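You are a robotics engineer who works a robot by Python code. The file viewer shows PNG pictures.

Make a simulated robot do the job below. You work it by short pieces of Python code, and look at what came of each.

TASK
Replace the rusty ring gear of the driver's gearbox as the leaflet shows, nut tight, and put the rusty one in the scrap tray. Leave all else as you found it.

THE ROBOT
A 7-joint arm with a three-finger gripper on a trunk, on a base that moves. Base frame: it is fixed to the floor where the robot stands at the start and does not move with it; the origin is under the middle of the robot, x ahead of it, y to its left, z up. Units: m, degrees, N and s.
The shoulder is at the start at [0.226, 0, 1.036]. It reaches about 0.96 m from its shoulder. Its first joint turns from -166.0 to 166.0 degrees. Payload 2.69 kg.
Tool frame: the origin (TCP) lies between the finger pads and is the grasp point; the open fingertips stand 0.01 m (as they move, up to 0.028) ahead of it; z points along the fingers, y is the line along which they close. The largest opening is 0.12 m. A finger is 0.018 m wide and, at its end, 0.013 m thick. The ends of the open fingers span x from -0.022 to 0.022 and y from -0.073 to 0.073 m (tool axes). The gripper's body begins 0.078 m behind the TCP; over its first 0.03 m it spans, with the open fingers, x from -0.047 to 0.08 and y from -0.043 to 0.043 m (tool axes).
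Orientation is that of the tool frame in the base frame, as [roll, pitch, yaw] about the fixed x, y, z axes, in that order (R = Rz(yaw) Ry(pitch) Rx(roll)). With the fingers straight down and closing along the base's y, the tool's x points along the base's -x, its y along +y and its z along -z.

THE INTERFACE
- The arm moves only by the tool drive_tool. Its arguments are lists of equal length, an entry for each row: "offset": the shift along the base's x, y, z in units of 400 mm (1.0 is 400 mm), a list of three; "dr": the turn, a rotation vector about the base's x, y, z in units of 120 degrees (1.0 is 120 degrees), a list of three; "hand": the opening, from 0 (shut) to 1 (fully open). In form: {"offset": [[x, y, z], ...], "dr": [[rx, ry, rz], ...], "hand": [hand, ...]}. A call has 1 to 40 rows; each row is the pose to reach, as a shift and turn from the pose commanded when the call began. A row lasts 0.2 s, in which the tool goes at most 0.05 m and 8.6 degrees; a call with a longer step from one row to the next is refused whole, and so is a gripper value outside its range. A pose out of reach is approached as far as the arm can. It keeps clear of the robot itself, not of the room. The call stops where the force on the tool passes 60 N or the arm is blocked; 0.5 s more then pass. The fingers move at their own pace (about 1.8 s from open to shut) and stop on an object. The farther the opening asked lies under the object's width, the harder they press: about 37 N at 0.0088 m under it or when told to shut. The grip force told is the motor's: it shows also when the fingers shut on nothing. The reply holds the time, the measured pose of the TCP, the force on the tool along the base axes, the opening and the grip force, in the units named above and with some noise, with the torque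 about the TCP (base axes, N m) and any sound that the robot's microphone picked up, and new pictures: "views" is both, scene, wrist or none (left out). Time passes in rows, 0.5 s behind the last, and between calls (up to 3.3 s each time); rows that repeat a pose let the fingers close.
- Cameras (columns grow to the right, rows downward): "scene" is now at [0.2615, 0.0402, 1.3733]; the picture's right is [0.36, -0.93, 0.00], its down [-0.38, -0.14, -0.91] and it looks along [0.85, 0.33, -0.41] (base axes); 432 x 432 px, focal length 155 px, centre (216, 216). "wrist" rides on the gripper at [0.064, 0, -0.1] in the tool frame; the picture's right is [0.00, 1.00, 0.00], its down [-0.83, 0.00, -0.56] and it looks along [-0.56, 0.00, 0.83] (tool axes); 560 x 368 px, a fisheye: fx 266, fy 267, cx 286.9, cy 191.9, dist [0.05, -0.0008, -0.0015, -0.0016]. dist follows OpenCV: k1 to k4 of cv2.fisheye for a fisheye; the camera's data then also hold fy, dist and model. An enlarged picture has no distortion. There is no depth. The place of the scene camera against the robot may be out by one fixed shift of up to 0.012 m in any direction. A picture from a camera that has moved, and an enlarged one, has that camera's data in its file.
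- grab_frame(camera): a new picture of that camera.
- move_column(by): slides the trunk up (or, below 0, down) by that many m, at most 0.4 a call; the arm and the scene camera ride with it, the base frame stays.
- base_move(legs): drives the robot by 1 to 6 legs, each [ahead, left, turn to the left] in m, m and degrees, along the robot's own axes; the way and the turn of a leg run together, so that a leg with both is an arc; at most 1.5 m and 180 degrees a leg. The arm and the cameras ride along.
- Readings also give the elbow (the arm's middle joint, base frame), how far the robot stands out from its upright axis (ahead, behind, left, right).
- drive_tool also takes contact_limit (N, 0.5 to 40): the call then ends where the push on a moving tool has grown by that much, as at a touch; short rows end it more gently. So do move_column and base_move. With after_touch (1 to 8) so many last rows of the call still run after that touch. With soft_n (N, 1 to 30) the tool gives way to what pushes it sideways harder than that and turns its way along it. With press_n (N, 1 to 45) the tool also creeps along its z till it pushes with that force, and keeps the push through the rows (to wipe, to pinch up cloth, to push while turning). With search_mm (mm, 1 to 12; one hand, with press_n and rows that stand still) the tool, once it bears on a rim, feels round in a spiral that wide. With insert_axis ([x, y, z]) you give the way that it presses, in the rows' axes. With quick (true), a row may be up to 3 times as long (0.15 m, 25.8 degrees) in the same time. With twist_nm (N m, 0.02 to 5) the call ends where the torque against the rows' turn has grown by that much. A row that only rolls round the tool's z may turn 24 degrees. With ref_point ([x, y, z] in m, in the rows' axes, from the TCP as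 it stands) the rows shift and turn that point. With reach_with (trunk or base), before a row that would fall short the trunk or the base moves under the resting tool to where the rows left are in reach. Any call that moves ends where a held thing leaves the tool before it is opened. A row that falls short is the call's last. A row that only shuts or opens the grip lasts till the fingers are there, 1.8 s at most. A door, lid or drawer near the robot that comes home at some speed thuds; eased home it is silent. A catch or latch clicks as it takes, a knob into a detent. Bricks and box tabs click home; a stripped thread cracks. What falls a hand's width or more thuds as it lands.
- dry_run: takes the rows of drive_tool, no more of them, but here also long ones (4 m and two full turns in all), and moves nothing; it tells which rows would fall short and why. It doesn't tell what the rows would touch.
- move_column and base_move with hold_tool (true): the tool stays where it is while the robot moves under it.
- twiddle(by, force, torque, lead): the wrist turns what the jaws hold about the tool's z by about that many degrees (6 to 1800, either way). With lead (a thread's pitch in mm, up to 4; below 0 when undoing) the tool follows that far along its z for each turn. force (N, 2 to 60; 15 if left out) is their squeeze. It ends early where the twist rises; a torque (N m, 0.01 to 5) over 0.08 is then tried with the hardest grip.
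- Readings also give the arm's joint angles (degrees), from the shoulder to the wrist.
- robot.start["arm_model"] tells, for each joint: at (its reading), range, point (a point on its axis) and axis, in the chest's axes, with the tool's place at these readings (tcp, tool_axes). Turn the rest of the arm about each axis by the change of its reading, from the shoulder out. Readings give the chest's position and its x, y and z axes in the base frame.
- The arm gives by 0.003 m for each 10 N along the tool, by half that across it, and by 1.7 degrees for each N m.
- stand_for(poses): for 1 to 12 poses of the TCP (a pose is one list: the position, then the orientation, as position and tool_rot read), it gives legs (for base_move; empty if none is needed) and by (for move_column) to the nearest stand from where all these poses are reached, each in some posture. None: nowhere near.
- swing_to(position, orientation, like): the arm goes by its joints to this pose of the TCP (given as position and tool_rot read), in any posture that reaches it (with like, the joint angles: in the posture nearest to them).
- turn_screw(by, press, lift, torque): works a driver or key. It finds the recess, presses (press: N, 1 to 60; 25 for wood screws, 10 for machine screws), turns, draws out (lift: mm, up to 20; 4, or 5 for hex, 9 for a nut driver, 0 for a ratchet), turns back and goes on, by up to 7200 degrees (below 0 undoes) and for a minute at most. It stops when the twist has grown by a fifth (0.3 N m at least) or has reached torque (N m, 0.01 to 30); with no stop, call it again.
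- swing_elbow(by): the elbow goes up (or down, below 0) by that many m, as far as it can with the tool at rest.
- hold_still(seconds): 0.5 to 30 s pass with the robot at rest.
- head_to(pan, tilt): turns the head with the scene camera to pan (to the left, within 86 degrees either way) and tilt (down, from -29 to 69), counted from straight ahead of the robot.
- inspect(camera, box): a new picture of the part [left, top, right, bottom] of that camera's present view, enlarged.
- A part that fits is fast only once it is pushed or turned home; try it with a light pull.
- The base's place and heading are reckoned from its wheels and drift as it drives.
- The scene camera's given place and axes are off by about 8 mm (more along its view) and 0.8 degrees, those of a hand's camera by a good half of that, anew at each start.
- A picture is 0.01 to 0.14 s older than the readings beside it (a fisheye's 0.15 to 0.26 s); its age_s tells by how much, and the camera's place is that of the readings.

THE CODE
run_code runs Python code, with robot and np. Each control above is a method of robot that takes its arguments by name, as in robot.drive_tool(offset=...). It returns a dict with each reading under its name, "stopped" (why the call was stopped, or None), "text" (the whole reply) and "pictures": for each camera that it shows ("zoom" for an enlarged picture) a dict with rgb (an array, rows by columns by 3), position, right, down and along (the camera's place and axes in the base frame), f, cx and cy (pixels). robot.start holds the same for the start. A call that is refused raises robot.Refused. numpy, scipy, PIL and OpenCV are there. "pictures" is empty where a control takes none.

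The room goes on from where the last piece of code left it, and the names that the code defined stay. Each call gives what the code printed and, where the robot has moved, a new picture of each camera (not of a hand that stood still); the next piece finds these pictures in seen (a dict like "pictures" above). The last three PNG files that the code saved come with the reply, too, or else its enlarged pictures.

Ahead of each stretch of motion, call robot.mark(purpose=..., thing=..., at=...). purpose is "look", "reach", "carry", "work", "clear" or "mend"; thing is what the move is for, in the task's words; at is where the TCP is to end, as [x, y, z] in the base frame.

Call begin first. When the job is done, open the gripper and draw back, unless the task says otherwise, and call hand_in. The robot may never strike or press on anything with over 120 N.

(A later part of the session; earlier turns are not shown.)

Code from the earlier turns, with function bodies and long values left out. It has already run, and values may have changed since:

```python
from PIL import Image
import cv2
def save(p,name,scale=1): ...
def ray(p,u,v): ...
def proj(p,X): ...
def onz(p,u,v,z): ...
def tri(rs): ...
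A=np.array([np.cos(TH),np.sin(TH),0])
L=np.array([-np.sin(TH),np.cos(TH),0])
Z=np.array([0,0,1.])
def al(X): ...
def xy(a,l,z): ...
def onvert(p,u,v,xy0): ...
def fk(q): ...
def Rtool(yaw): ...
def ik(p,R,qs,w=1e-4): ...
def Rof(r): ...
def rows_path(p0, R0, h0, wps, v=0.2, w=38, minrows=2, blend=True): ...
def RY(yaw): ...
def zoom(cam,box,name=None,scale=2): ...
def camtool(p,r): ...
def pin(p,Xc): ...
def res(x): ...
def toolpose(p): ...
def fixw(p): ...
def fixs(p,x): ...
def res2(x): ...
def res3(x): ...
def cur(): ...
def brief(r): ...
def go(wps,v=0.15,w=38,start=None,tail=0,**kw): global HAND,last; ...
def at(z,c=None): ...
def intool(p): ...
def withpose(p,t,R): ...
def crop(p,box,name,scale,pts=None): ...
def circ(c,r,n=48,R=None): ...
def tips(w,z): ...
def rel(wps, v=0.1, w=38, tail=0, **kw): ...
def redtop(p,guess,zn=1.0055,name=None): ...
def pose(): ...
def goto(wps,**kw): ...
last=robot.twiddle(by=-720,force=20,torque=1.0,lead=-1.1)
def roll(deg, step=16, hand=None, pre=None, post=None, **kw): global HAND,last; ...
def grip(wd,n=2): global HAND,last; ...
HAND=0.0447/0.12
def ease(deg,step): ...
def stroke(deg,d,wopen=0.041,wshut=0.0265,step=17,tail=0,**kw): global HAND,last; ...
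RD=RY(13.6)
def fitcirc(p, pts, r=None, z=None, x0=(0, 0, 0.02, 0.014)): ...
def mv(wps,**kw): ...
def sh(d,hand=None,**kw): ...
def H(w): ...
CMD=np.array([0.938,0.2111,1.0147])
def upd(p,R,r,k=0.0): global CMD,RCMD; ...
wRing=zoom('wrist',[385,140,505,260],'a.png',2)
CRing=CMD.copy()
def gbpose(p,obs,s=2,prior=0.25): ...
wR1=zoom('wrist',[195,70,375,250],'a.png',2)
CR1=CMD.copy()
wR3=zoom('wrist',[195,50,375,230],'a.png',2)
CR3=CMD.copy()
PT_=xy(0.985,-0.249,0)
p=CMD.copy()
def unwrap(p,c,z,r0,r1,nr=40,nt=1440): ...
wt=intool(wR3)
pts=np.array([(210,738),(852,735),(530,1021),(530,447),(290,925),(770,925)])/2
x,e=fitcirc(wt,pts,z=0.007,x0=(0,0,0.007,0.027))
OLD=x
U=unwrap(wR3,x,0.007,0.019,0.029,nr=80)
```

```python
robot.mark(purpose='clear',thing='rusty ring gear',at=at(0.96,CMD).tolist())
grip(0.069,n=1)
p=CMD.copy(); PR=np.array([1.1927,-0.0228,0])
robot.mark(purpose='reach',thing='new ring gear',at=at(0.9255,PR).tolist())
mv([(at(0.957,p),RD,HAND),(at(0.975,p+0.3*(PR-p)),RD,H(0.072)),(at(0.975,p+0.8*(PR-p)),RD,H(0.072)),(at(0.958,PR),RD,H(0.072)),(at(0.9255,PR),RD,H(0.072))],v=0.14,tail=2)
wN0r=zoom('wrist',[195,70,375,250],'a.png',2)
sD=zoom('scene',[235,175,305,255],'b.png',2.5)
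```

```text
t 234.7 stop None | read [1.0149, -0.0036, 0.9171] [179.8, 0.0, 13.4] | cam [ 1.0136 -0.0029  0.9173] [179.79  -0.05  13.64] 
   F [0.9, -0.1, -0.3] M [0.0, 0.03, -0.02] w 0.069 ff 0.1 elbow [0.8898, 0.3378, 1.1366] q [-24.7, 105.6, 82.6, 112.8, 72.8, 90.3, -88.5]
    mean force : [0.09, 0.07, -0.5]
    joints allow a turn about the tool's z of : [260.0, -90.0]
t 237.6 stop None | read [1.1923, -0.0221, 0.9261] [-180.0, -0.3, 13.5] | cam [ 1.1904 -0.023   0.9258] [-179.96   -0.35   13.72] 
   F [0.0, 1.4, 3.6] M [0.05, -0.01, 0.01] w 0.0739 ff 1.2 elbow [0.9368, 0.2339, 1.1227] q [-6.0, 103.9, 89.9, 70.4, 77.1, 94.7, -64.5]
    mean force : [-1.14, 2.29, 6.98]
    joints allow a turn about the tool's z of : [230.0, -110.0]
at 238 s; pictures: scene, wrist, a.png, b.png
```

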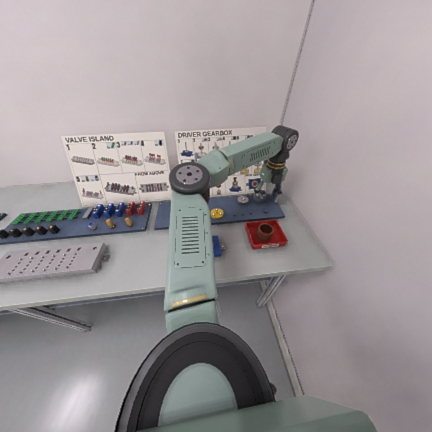

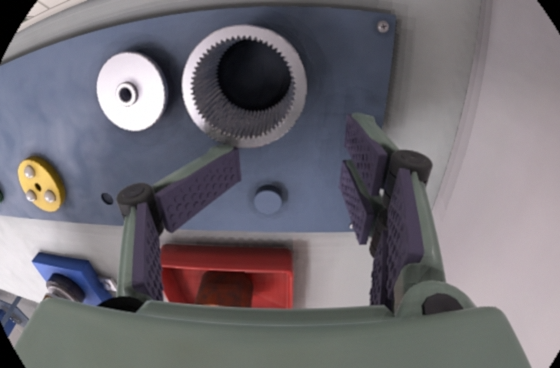

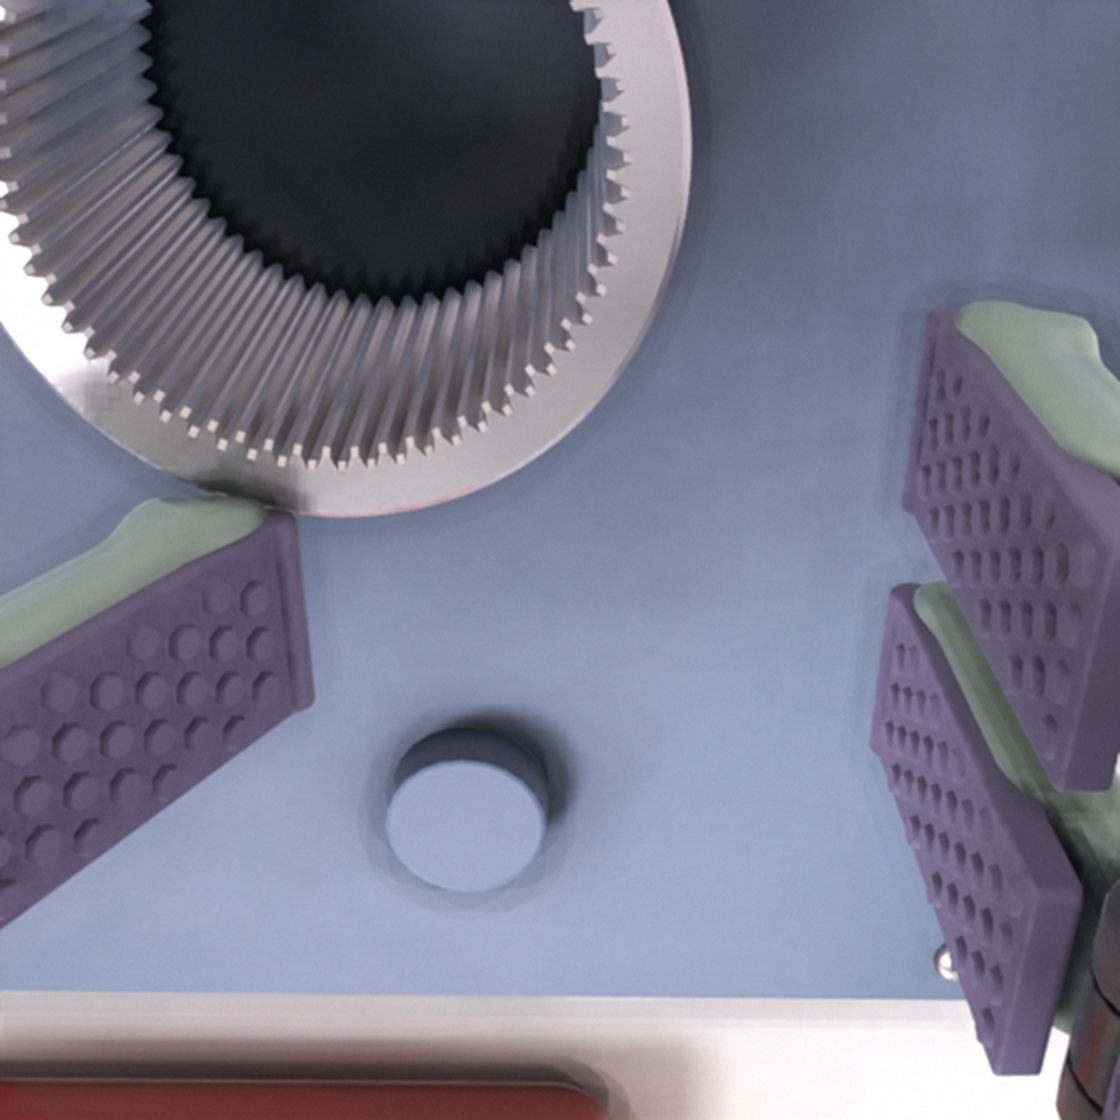

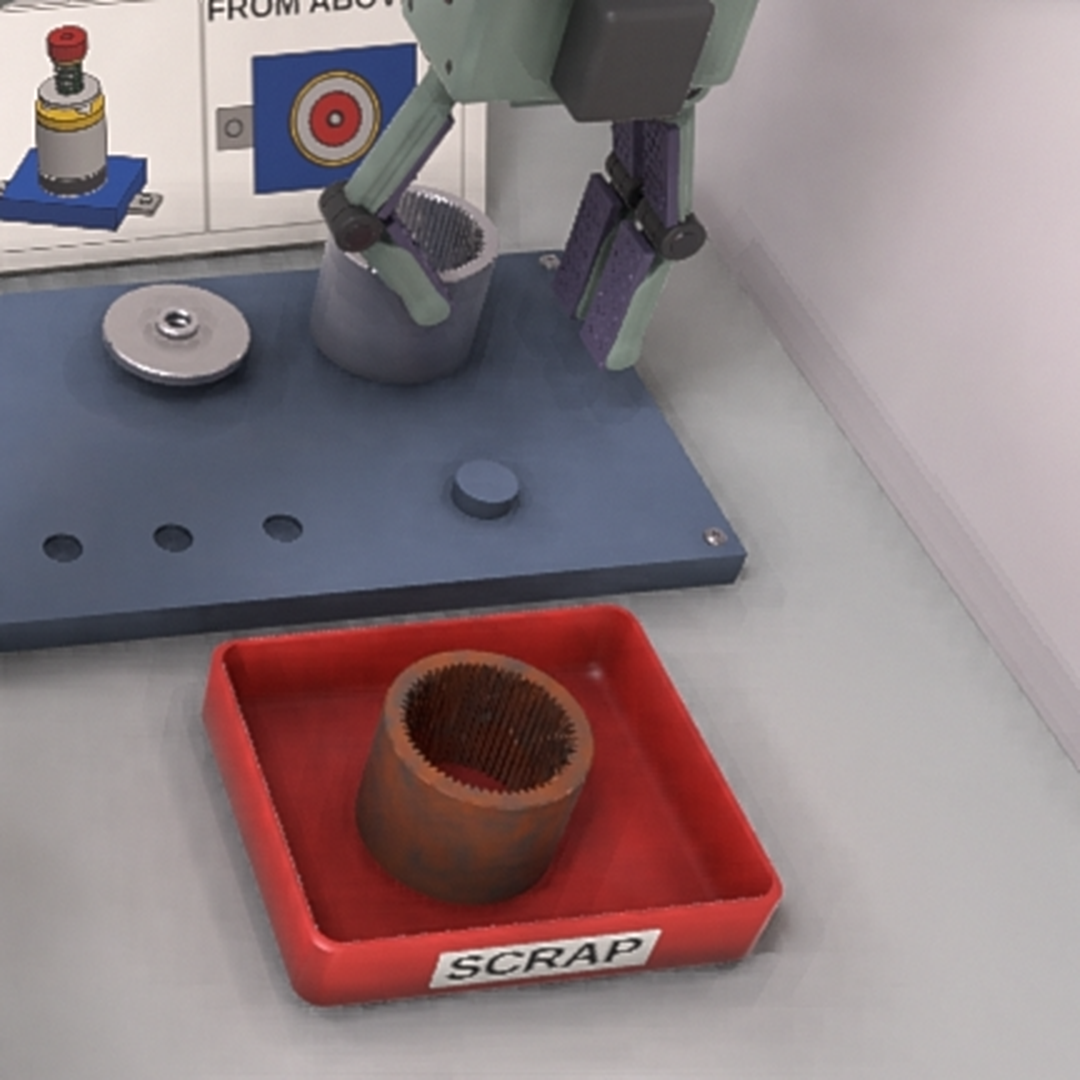

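```python
wX=zoom('wrist',[165,5,325,165],'a.png',2)
sX=zoom('scene',[238,178,282,222],'b.png',2.5)
print(last['text'])
```

```text
clock: 237.6
position: [1.1923, -0.0221, 0.9261]
tool_rot: [-180.0, -0.3, 13.5]
ft_force: [0.0, 1.4, 3.6]
mean force: [-1.14, 2.29, 6.98]
moment: [0.05, -0.01, 0.01]
width: 0.0739
finger_force: 1.2
joint angles: [-6.0, 103.9, 89.9, 70.4, 77.1, 94.7, -64.5]
elbow: [0.9368, 0.2339, 1.1227]
joints allow a turn about the tool's z of: [230.0, -110.0]
trunk travel left (down, up): [-0.614, -0.001]
robot x, y, heading: [0.381, 0.0904, 13.6]
stands out: [0.847, 0.306, 0.306, 0.362]
chest position: [0.5017, 0.124, 1.0373]
chest axes: [[0.9703, 0.2421, 0.0003], [-0.2421, 0.9703, -0.0003], [-0.0004, 0.0002, 1.0]]
head pan, tilt: [-7.9, 44.9]
at 238 s; pictures: a.png, b.png
```

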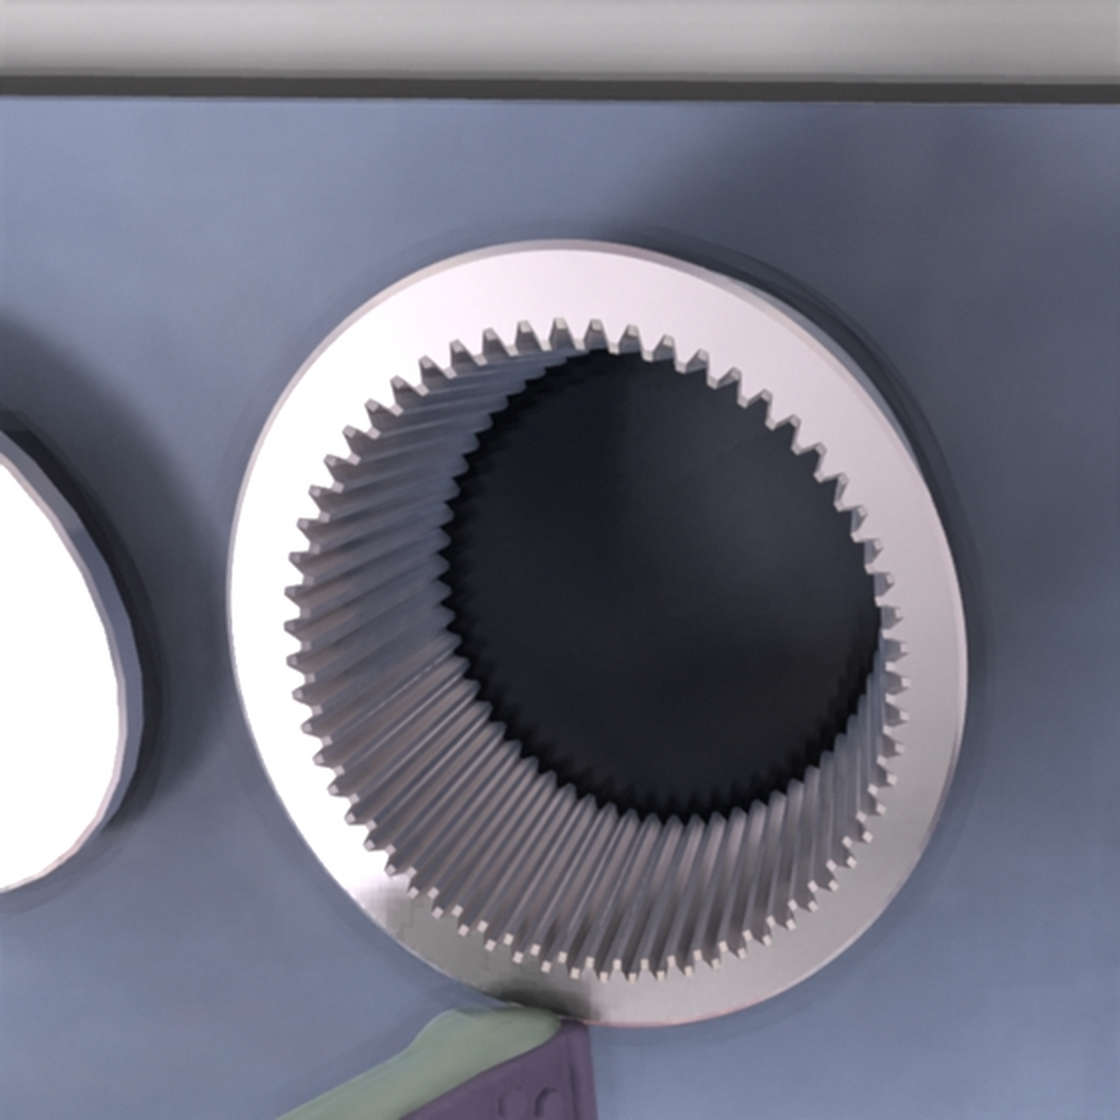

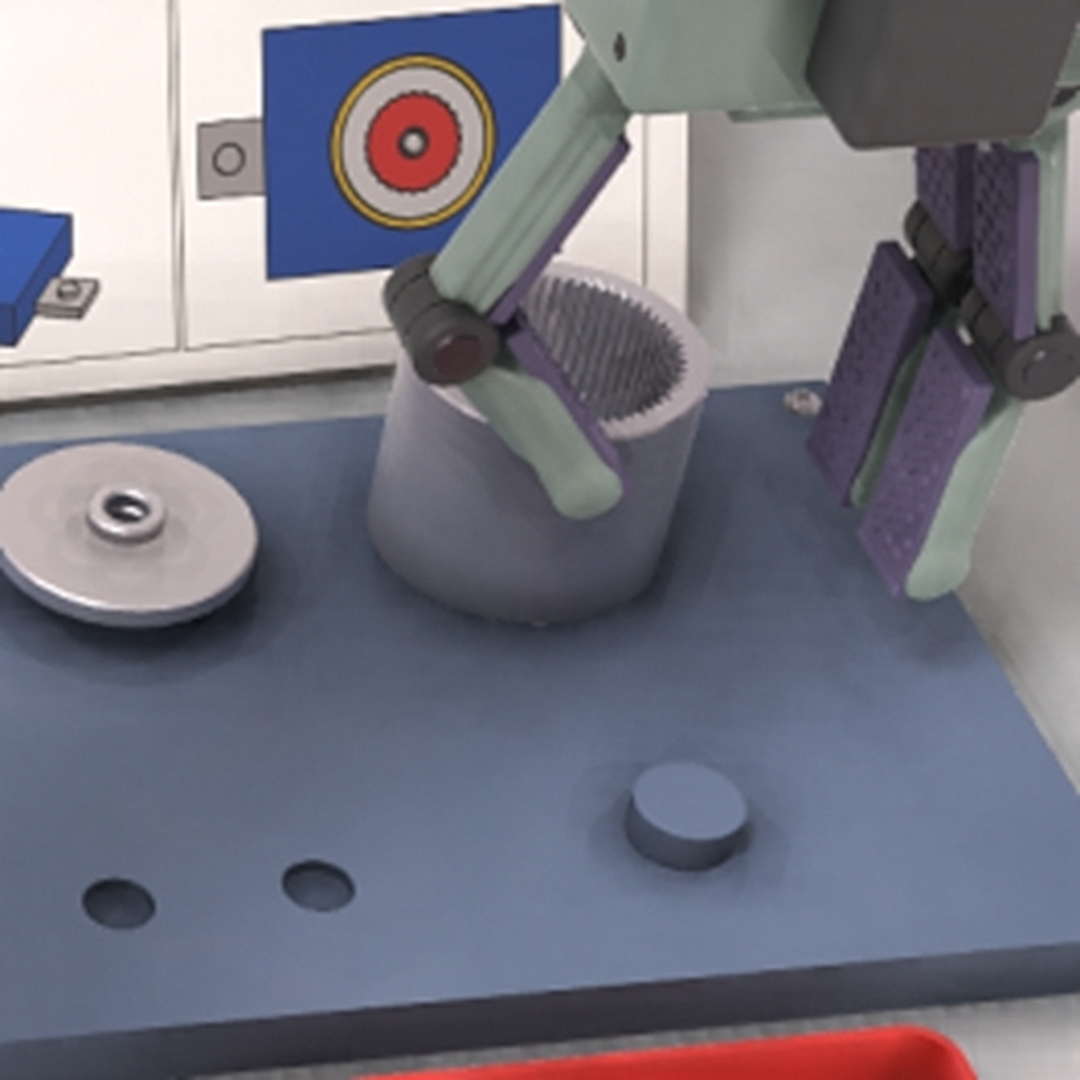

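```python
wt=intool(wX)
pts=np.array([(226,600),(560,239),(968,660),(650,1026),(330,340),(860,365),(880,915),(330,880)])/2
x,e=fitcirc(wt,pts,r=0.0272,x0=(0.03,-0.01,0.007,0.027)); print(x,e)
PR=CMD+RD.apply(x[:3]); print(PR,al(PR))
robot.mark(purpose='mend',thing='new ring gear',at=at(0.958,PR).tolist())
sh(0.032*Z,v=0.04)
mv([(at(0.960,PR),RD,H(0.072))],v=0.08,tail=1)
wX2=zoom('wrist',[195,40,375,220],'a.png',2)
sX=zoom('scene',[238,172,288,222],'b.png',2.5)
```

```text
[ 0.0366 -0.0144  0.0105  0.0272] 0.5400264800870108
[ 1.2249 -0.0002  0.915 ] [ 1.1885 -0.2965  0.915 ]
t 239.3 stop None | read [1.1909, -0.0238, 0.9584] [179.6, -0.1, 13.4] | cam [ 1.1901 -0.0252  0.9578] [179.66  -0.27  13.65] 
   F [0.3, -0.2, 0.9] M [-0.02, 0.0, 0.0] w 0.0721 ff 0.0 elbow [0.939, 0.2303, 1.1391] q [-5.3, 106.1, 88.4, 68.2, 75.5, 97.0, -63.4]
    joints allow a turn about the tool's z of : [230.0, -110.0]
t 240.7 stop None | read [1.2249, 0.0005, 0.9604] [179.6, 0.2, 13.5] | cam [ 1.2251 -0.0004  0.9599] [179.65  -0.07  13.64] 
   F [0.0, 0.1, 0.0] M [0.01, 0.0, 0.01] w 0.0721 ff 0.0 elbow [0.9375, 0.2128, 1.135] q [-3.1, 105.6, 89.5, 58.6, 76.7, 98.2, -55.8]
    joints allow a turn about the tool's z of : [220.0, -120.0]
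at 241 s; pictures: scene, wrist, a.png, b.png
```

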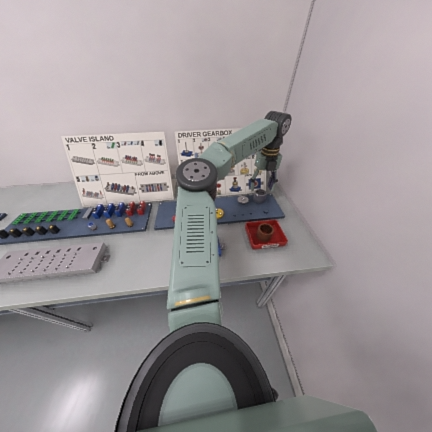

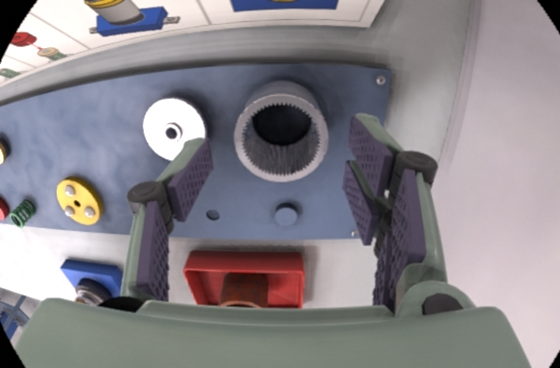

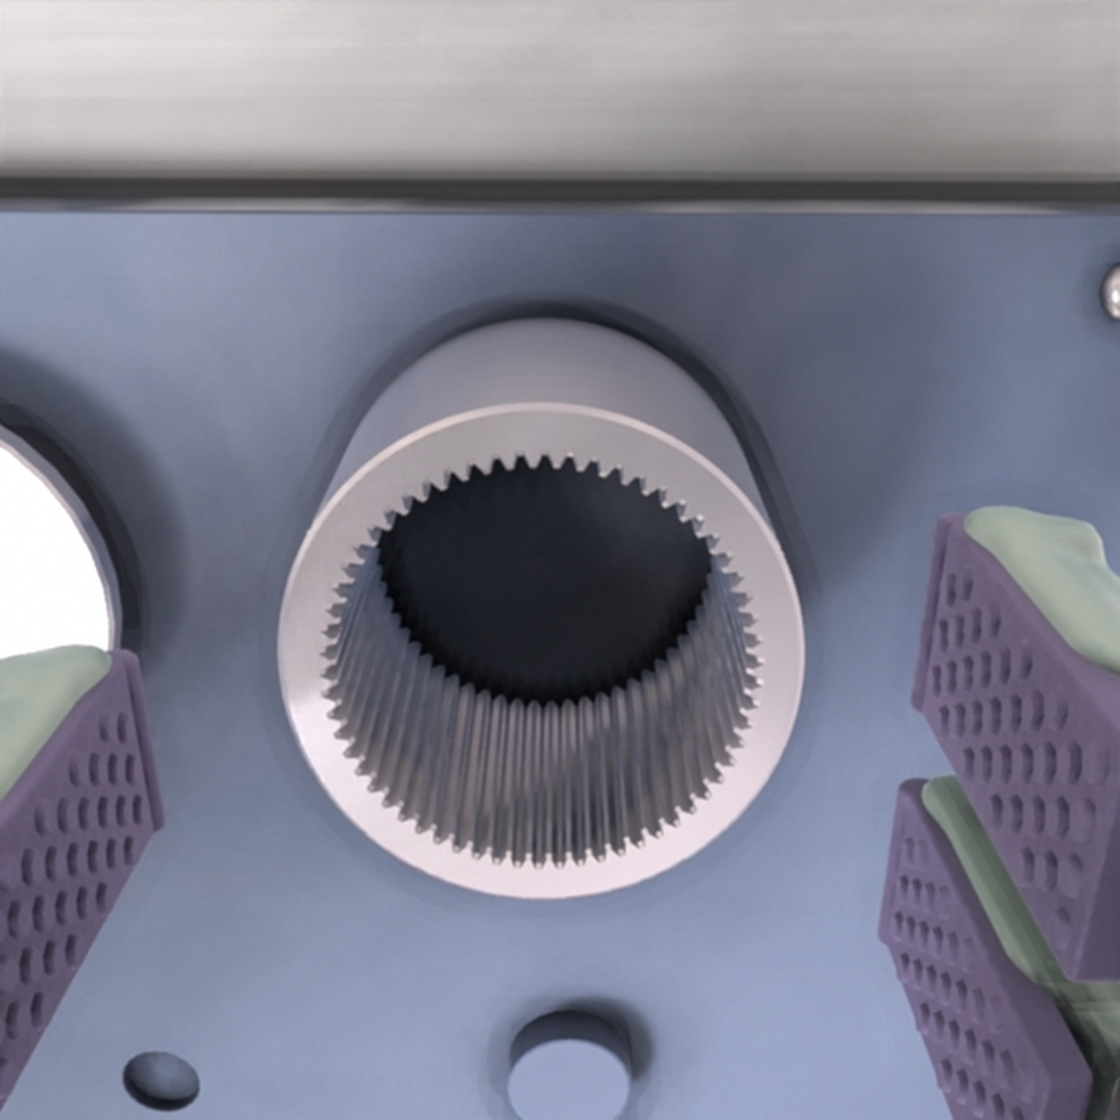

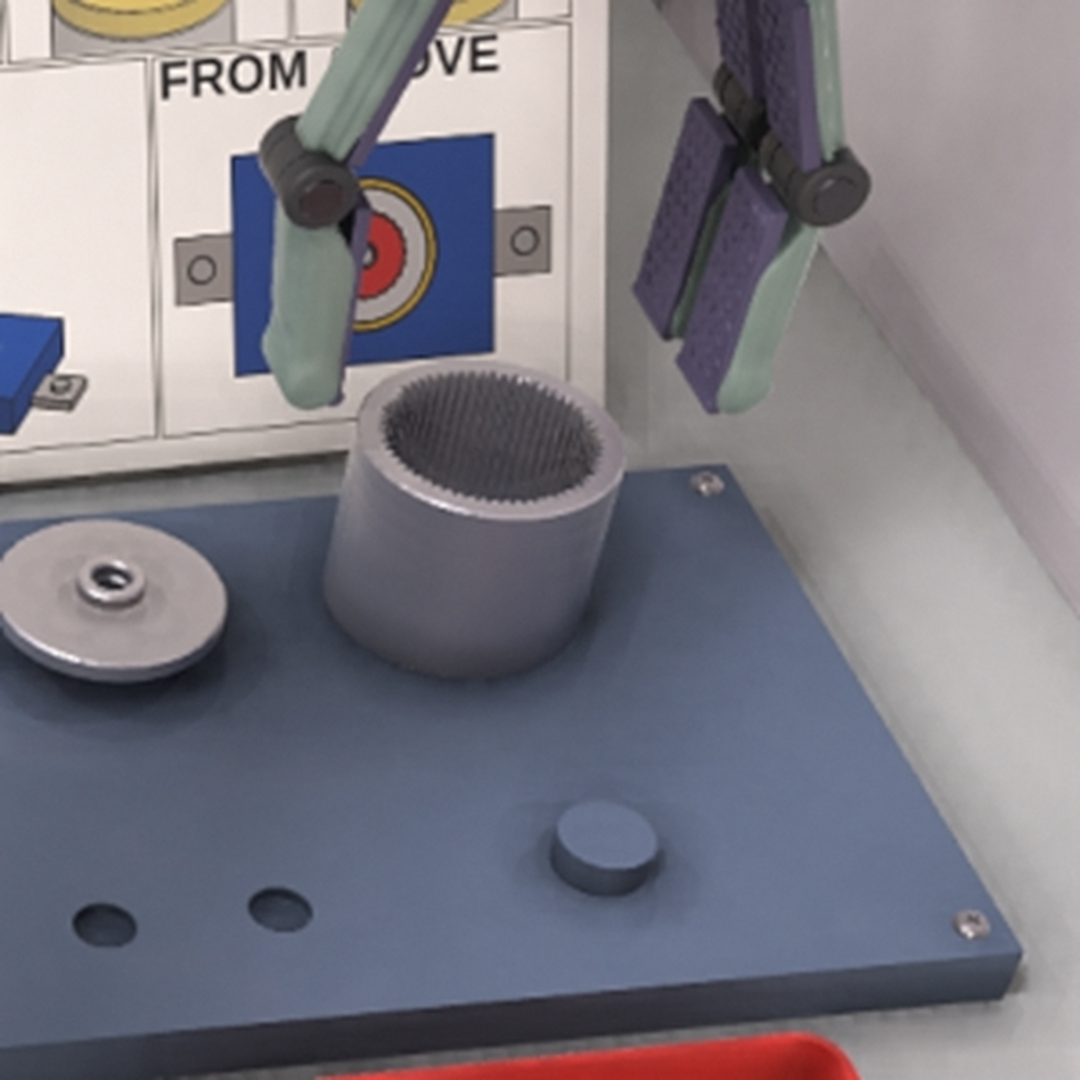

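```python
wt=intool(wX2)
pts=np.array([(277,655),(805,650),(540,402),(548,899),(350,480),(735,485),(350,826),(735,826)])/2
for z in [0.040,0.042,0.044]:
    x,e=fitcirc(wt,pts,z=z,x0=(0,0,0.04,0.027)); print(x,e)
x,e=fitcirc(wt,pts,z=0.0425,x0=(0,0,0.04,0.027))
PR=CMD+RD.apply([x[0],x[1]-0.0004,0]); print(PR)
robot.mark(purpose='reach',thing='new ring gear',at=at(0.9245,PR).tolist())
mv([(at(0.952,PR),RD,H(0.070)),(at(0.9245,PR),RD,H(0.066))],v=0.025,contact_limit=4,tail=0)
wX3=zoom('wrist',[195,70,375,250],'a.png',2)
```

```text
[0.0002 0.0008 0.04   0.0275] 0.35571516700345573
[-0.0007  0.0008  0.042   0.0279] 0.36072096143174165
[-0.0015  0.0007  0.044   0.0283] 0.365726778076704
[ 1.2242 -0.0007  0.96  ]
t 243.1 stop None | read [1.2241, -0.0019, 0.9245] [179.6, 0.2, 13.5] | cam [ 1.2231 -0.0008  0.9254] [179.74  -0.19  13.57] 
   F [-0.1, 0.1, 0.1] M [0.0, 0.02, -0.01] w 0.0665 ff 0.0 elbow [0.9435, 0.2219, 1.1221] q [-4.2, 103.1, 90.8, 61.6, 77.9, 95.2, -57.4]
    joints allow a turn about the tool's z of : [230.0, -120.0]
at 243 s; pictures: scene, wrist, a.png
```

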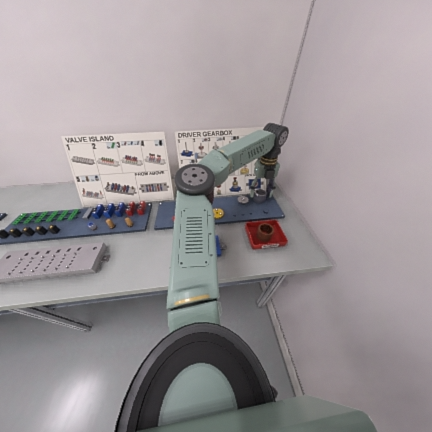

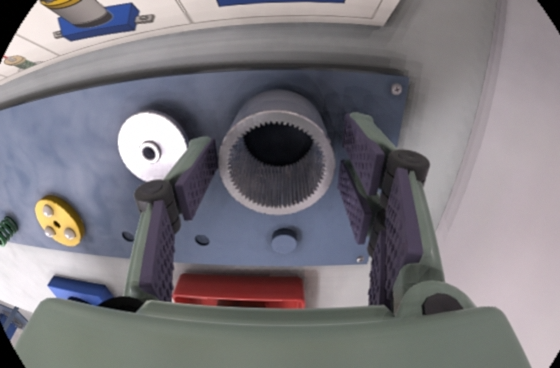

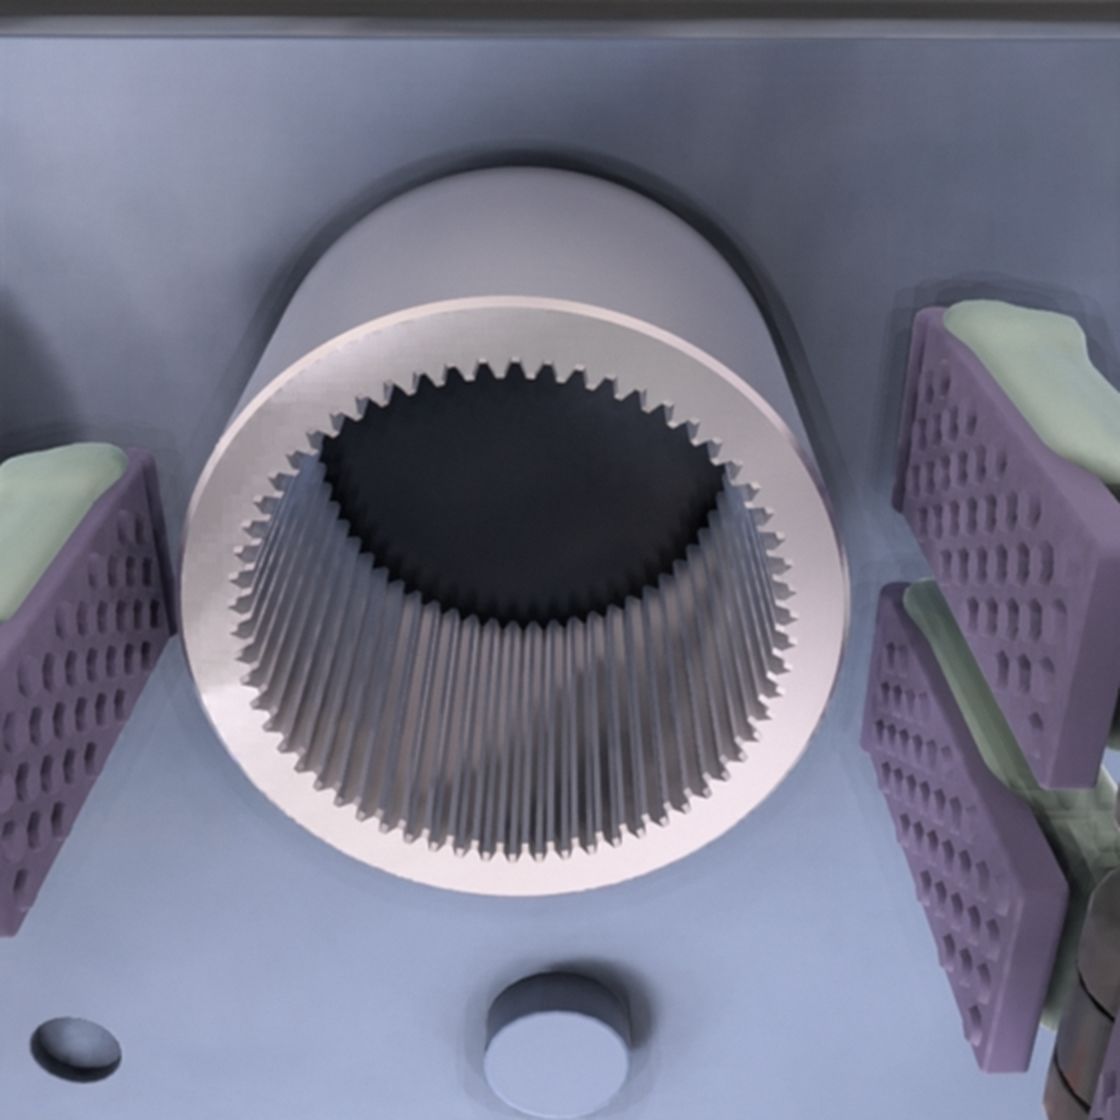

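```python
sh(0.001*L+0.0012*A+0.0007*Z,H(0.061),v=0.015)
grip(0.0495,n=2)
wX4=zoom('wrist',[195,70,375,250],'a.png',2)
save(wR1,'b.png',2)
```

```text
t 243.8 stop None | read [1.224, -0.0007, 0.926] [179.6, 0.2, 13.5] | cam [ 1.2248 -0.0004  0.9247] [179.74  -0.13  13.71] 
   F [-0.9, -0.1, -0.2] M [0.01, 0.02, -0.02] w 0.0614 ff 0.0 elbow [0.9395, 0.2247, 1.1209] q [-4.3, 103.1, 90.8, 61.8, 77.9, 95.2, -57.3]
    joints allow a turn about the tool's z of : [230.0, -120.0]
t 244.5 stop None | read [1.224, -0.0009, 0.9262] [179.6, 0.2, 13.5] | cam [ 1.2247 -0.0006  0.9248] [179.74  -0.13  13.72] 
   F [0.7, -1.1, -0.4] M [0.05, -0.04, -0.01] w 0.0553 ff 19.8 elbow [0.9395, 0.2247, 1.1209] q [-4.3, 103.1, 90.8, 61.8, 77.9, 95.2, -57.3]
    mean force : [0.23, -0.39, 0.22]
    joints allow a turn about the tool's z of : [230.0, -120.0]
at 245 s; pictures: scene, wrist, a.png, b.png
```

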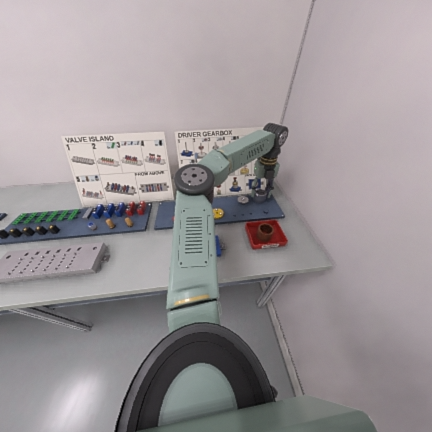

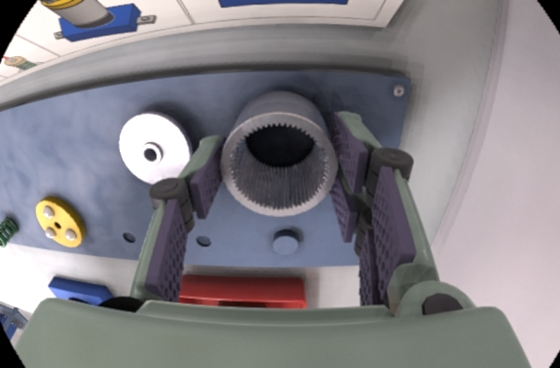

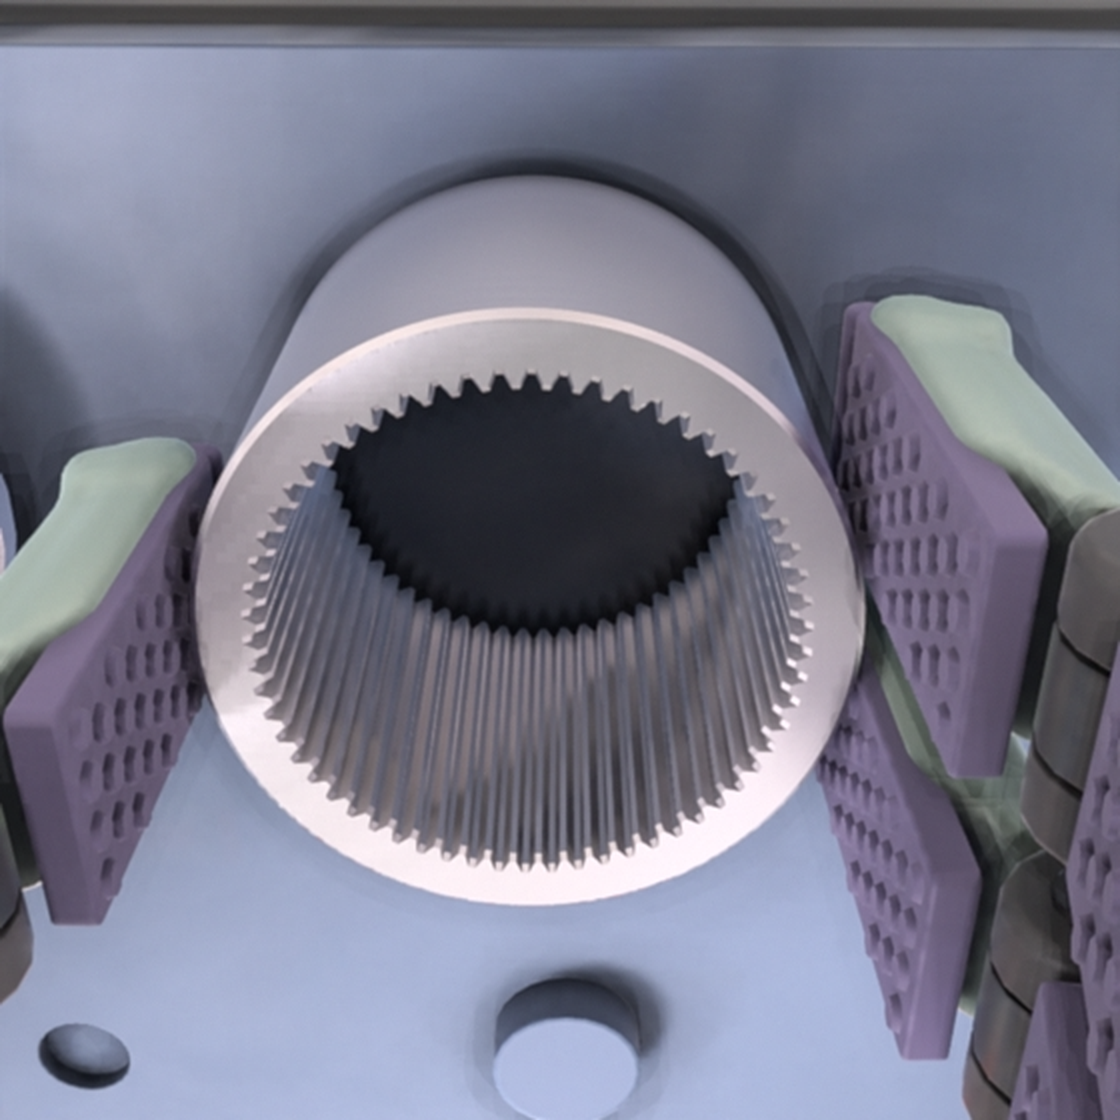

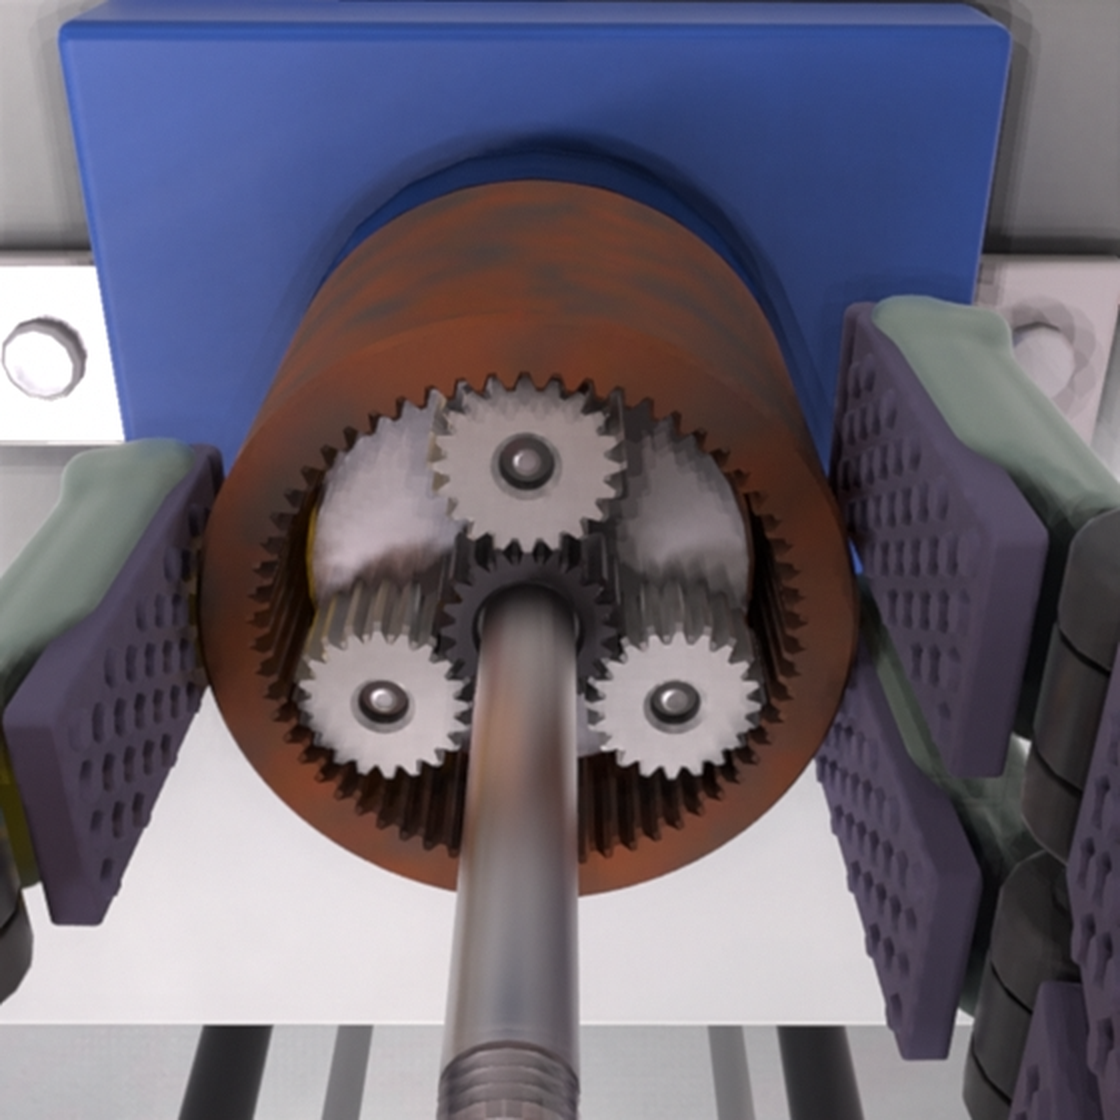

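```python
wt=intool(wX4)
xn,e=fitcirc(wt,np.array([(195,605),(865,605),(530,307),(530,906),(285,808),(780,805)])/2,z=0.0059,x0=(0,0,0.007,0.027)); print(xn,e)
xo,e=fitcirc(intool(wR1),np.array([(199,605),(862,602),(530,311),(290,805),(775,800),(600,893)])/2,z=0.007,x0=(0,0,0.007,0.027)); print(xo,e)
def phase(p,x,sign):
    U=unwrap(p,x,x[2],0.0222,0.0229,nr=8).astype(float)[...,0].mean(0)*sign
    th=np.arange(1440)*0.25
    out=[]
    for c in (150,180,210):
        wgt=np.exp(-0.5*((th-c)/12)**2); u=U-np.convolve(np.r_[U[-12:],U,U[:11]],np.ones(24)/24,'valid')
        out.append(np.degrees(np.angle((u*wgt*np.exp(1j*np.radians(th*60))).sum()))/60)
    sp=np.abs(np.fft.rfft(u)); return np.round(out,2),40+np.argmax(sp[40:90])
print(phase(wX4,xn,1),phase(wR3,OLD,1))
Un=unwrap(wX4,xn,xn[2],0.019,0.029,nr=80); Uo=unwrap(wR3,OLD,OLD[2],0.019,0.029,nr=80)
Image.fromarray(np.vstack([Un,np.clip(Uo*2.0,0,255).astype(np.uint8)])).resize((1440,400)).save('a.png')
print(CR1,CR3)
```

```text
[0.0004 0.0007 0.0059 0.0273] 0.2195252125041583
[0.0001 0.0006 0.007  0.0271] 0.29455429786622367
(array([-0.79, -1.25, -1.8 ]), np.int64(61)) (array([-2.02, -2.51,  2.81]), np.int64(60))
[0.9374 0.2121 0.947 ] [0.9375 0.2117 0.993 ]
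at 245 s; pictures: a.png
```

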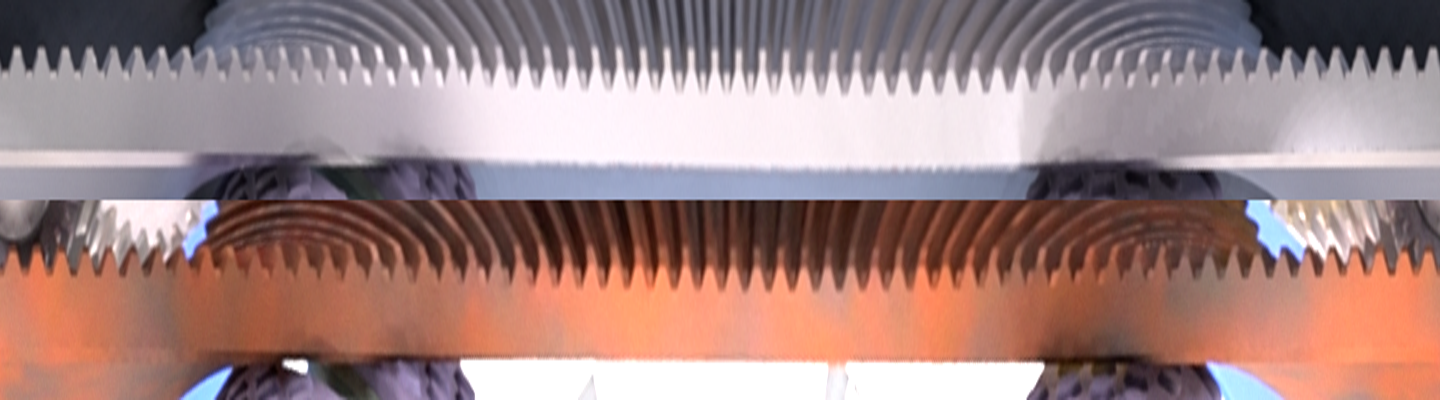

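```python
RR=RY(13.6+1.26); p=CMD.copy(); Gr=np.array([0.9373,0.2117,0])
robot.mark(purpose='carry',thing='new ring gear',at=at(0.993,Gr).tolist())
mv([(at(0.965,p),RD,HAND),(at(1.03,p+0.3*(Gr-p)),RR,HAND),(at(1.072,p+0.72*(Gr-p)),RR,HAND),(at(1.072,p+0.93*(Gr-p)),RR,HAND),(at(1.064,Gr),RR,HAND)],v=0.14)
wE=zoom('wrist',[195,50,375,230],'c.png',1)
sh([0,0,-0.071],v=0.06,tail=1)
wX5=zoom('wrist',[195,50,375,230],'a.png',2)
sX5=zoom('scene',[180,210,230,260],'b.png',2.5)
```

```text
t 248.5 stop None | read [0.9374, 0.2096, 1.064] [179.7, -0.3, 14.9] | cam [0.9363 0.2106 1.0626] [179.68  -0.32  15.18] 
   F [-0.4, -0.3, -2.9] M [-0.04, 0.01, 0.01] w 0.0553 ff 20.7 elbow [0.707, 0.4653, 1.1745] q [-62.0, 109.4, 57.5, 117.8, 56.4, 106.7, -67.6]
    joints allow a turn about the tool's z of : [240.0, -50.0]
t 250.5 stop None | read [0.9378, 0.2096, 0.9921] [179.6, 0.0, 14.8] | cam [0.9374 0.2092 0.9934] [179.61  -0.28  15.16] 
   F [0.6, 0.1, -2.7] M [0.01, -0.01, 0.01] w 0.0553 ff 20.5 elbow [0.7086, 0.475, 1.1435] q [-63.2, 104.5, 64.6, 125.3, 63.0, 100.8, -69.0]
    joints allow a turn about the tool's z of : [240.0, -80.0]
at 250 s; pictures: scene, wrist, c.png, a.png, b.png
```

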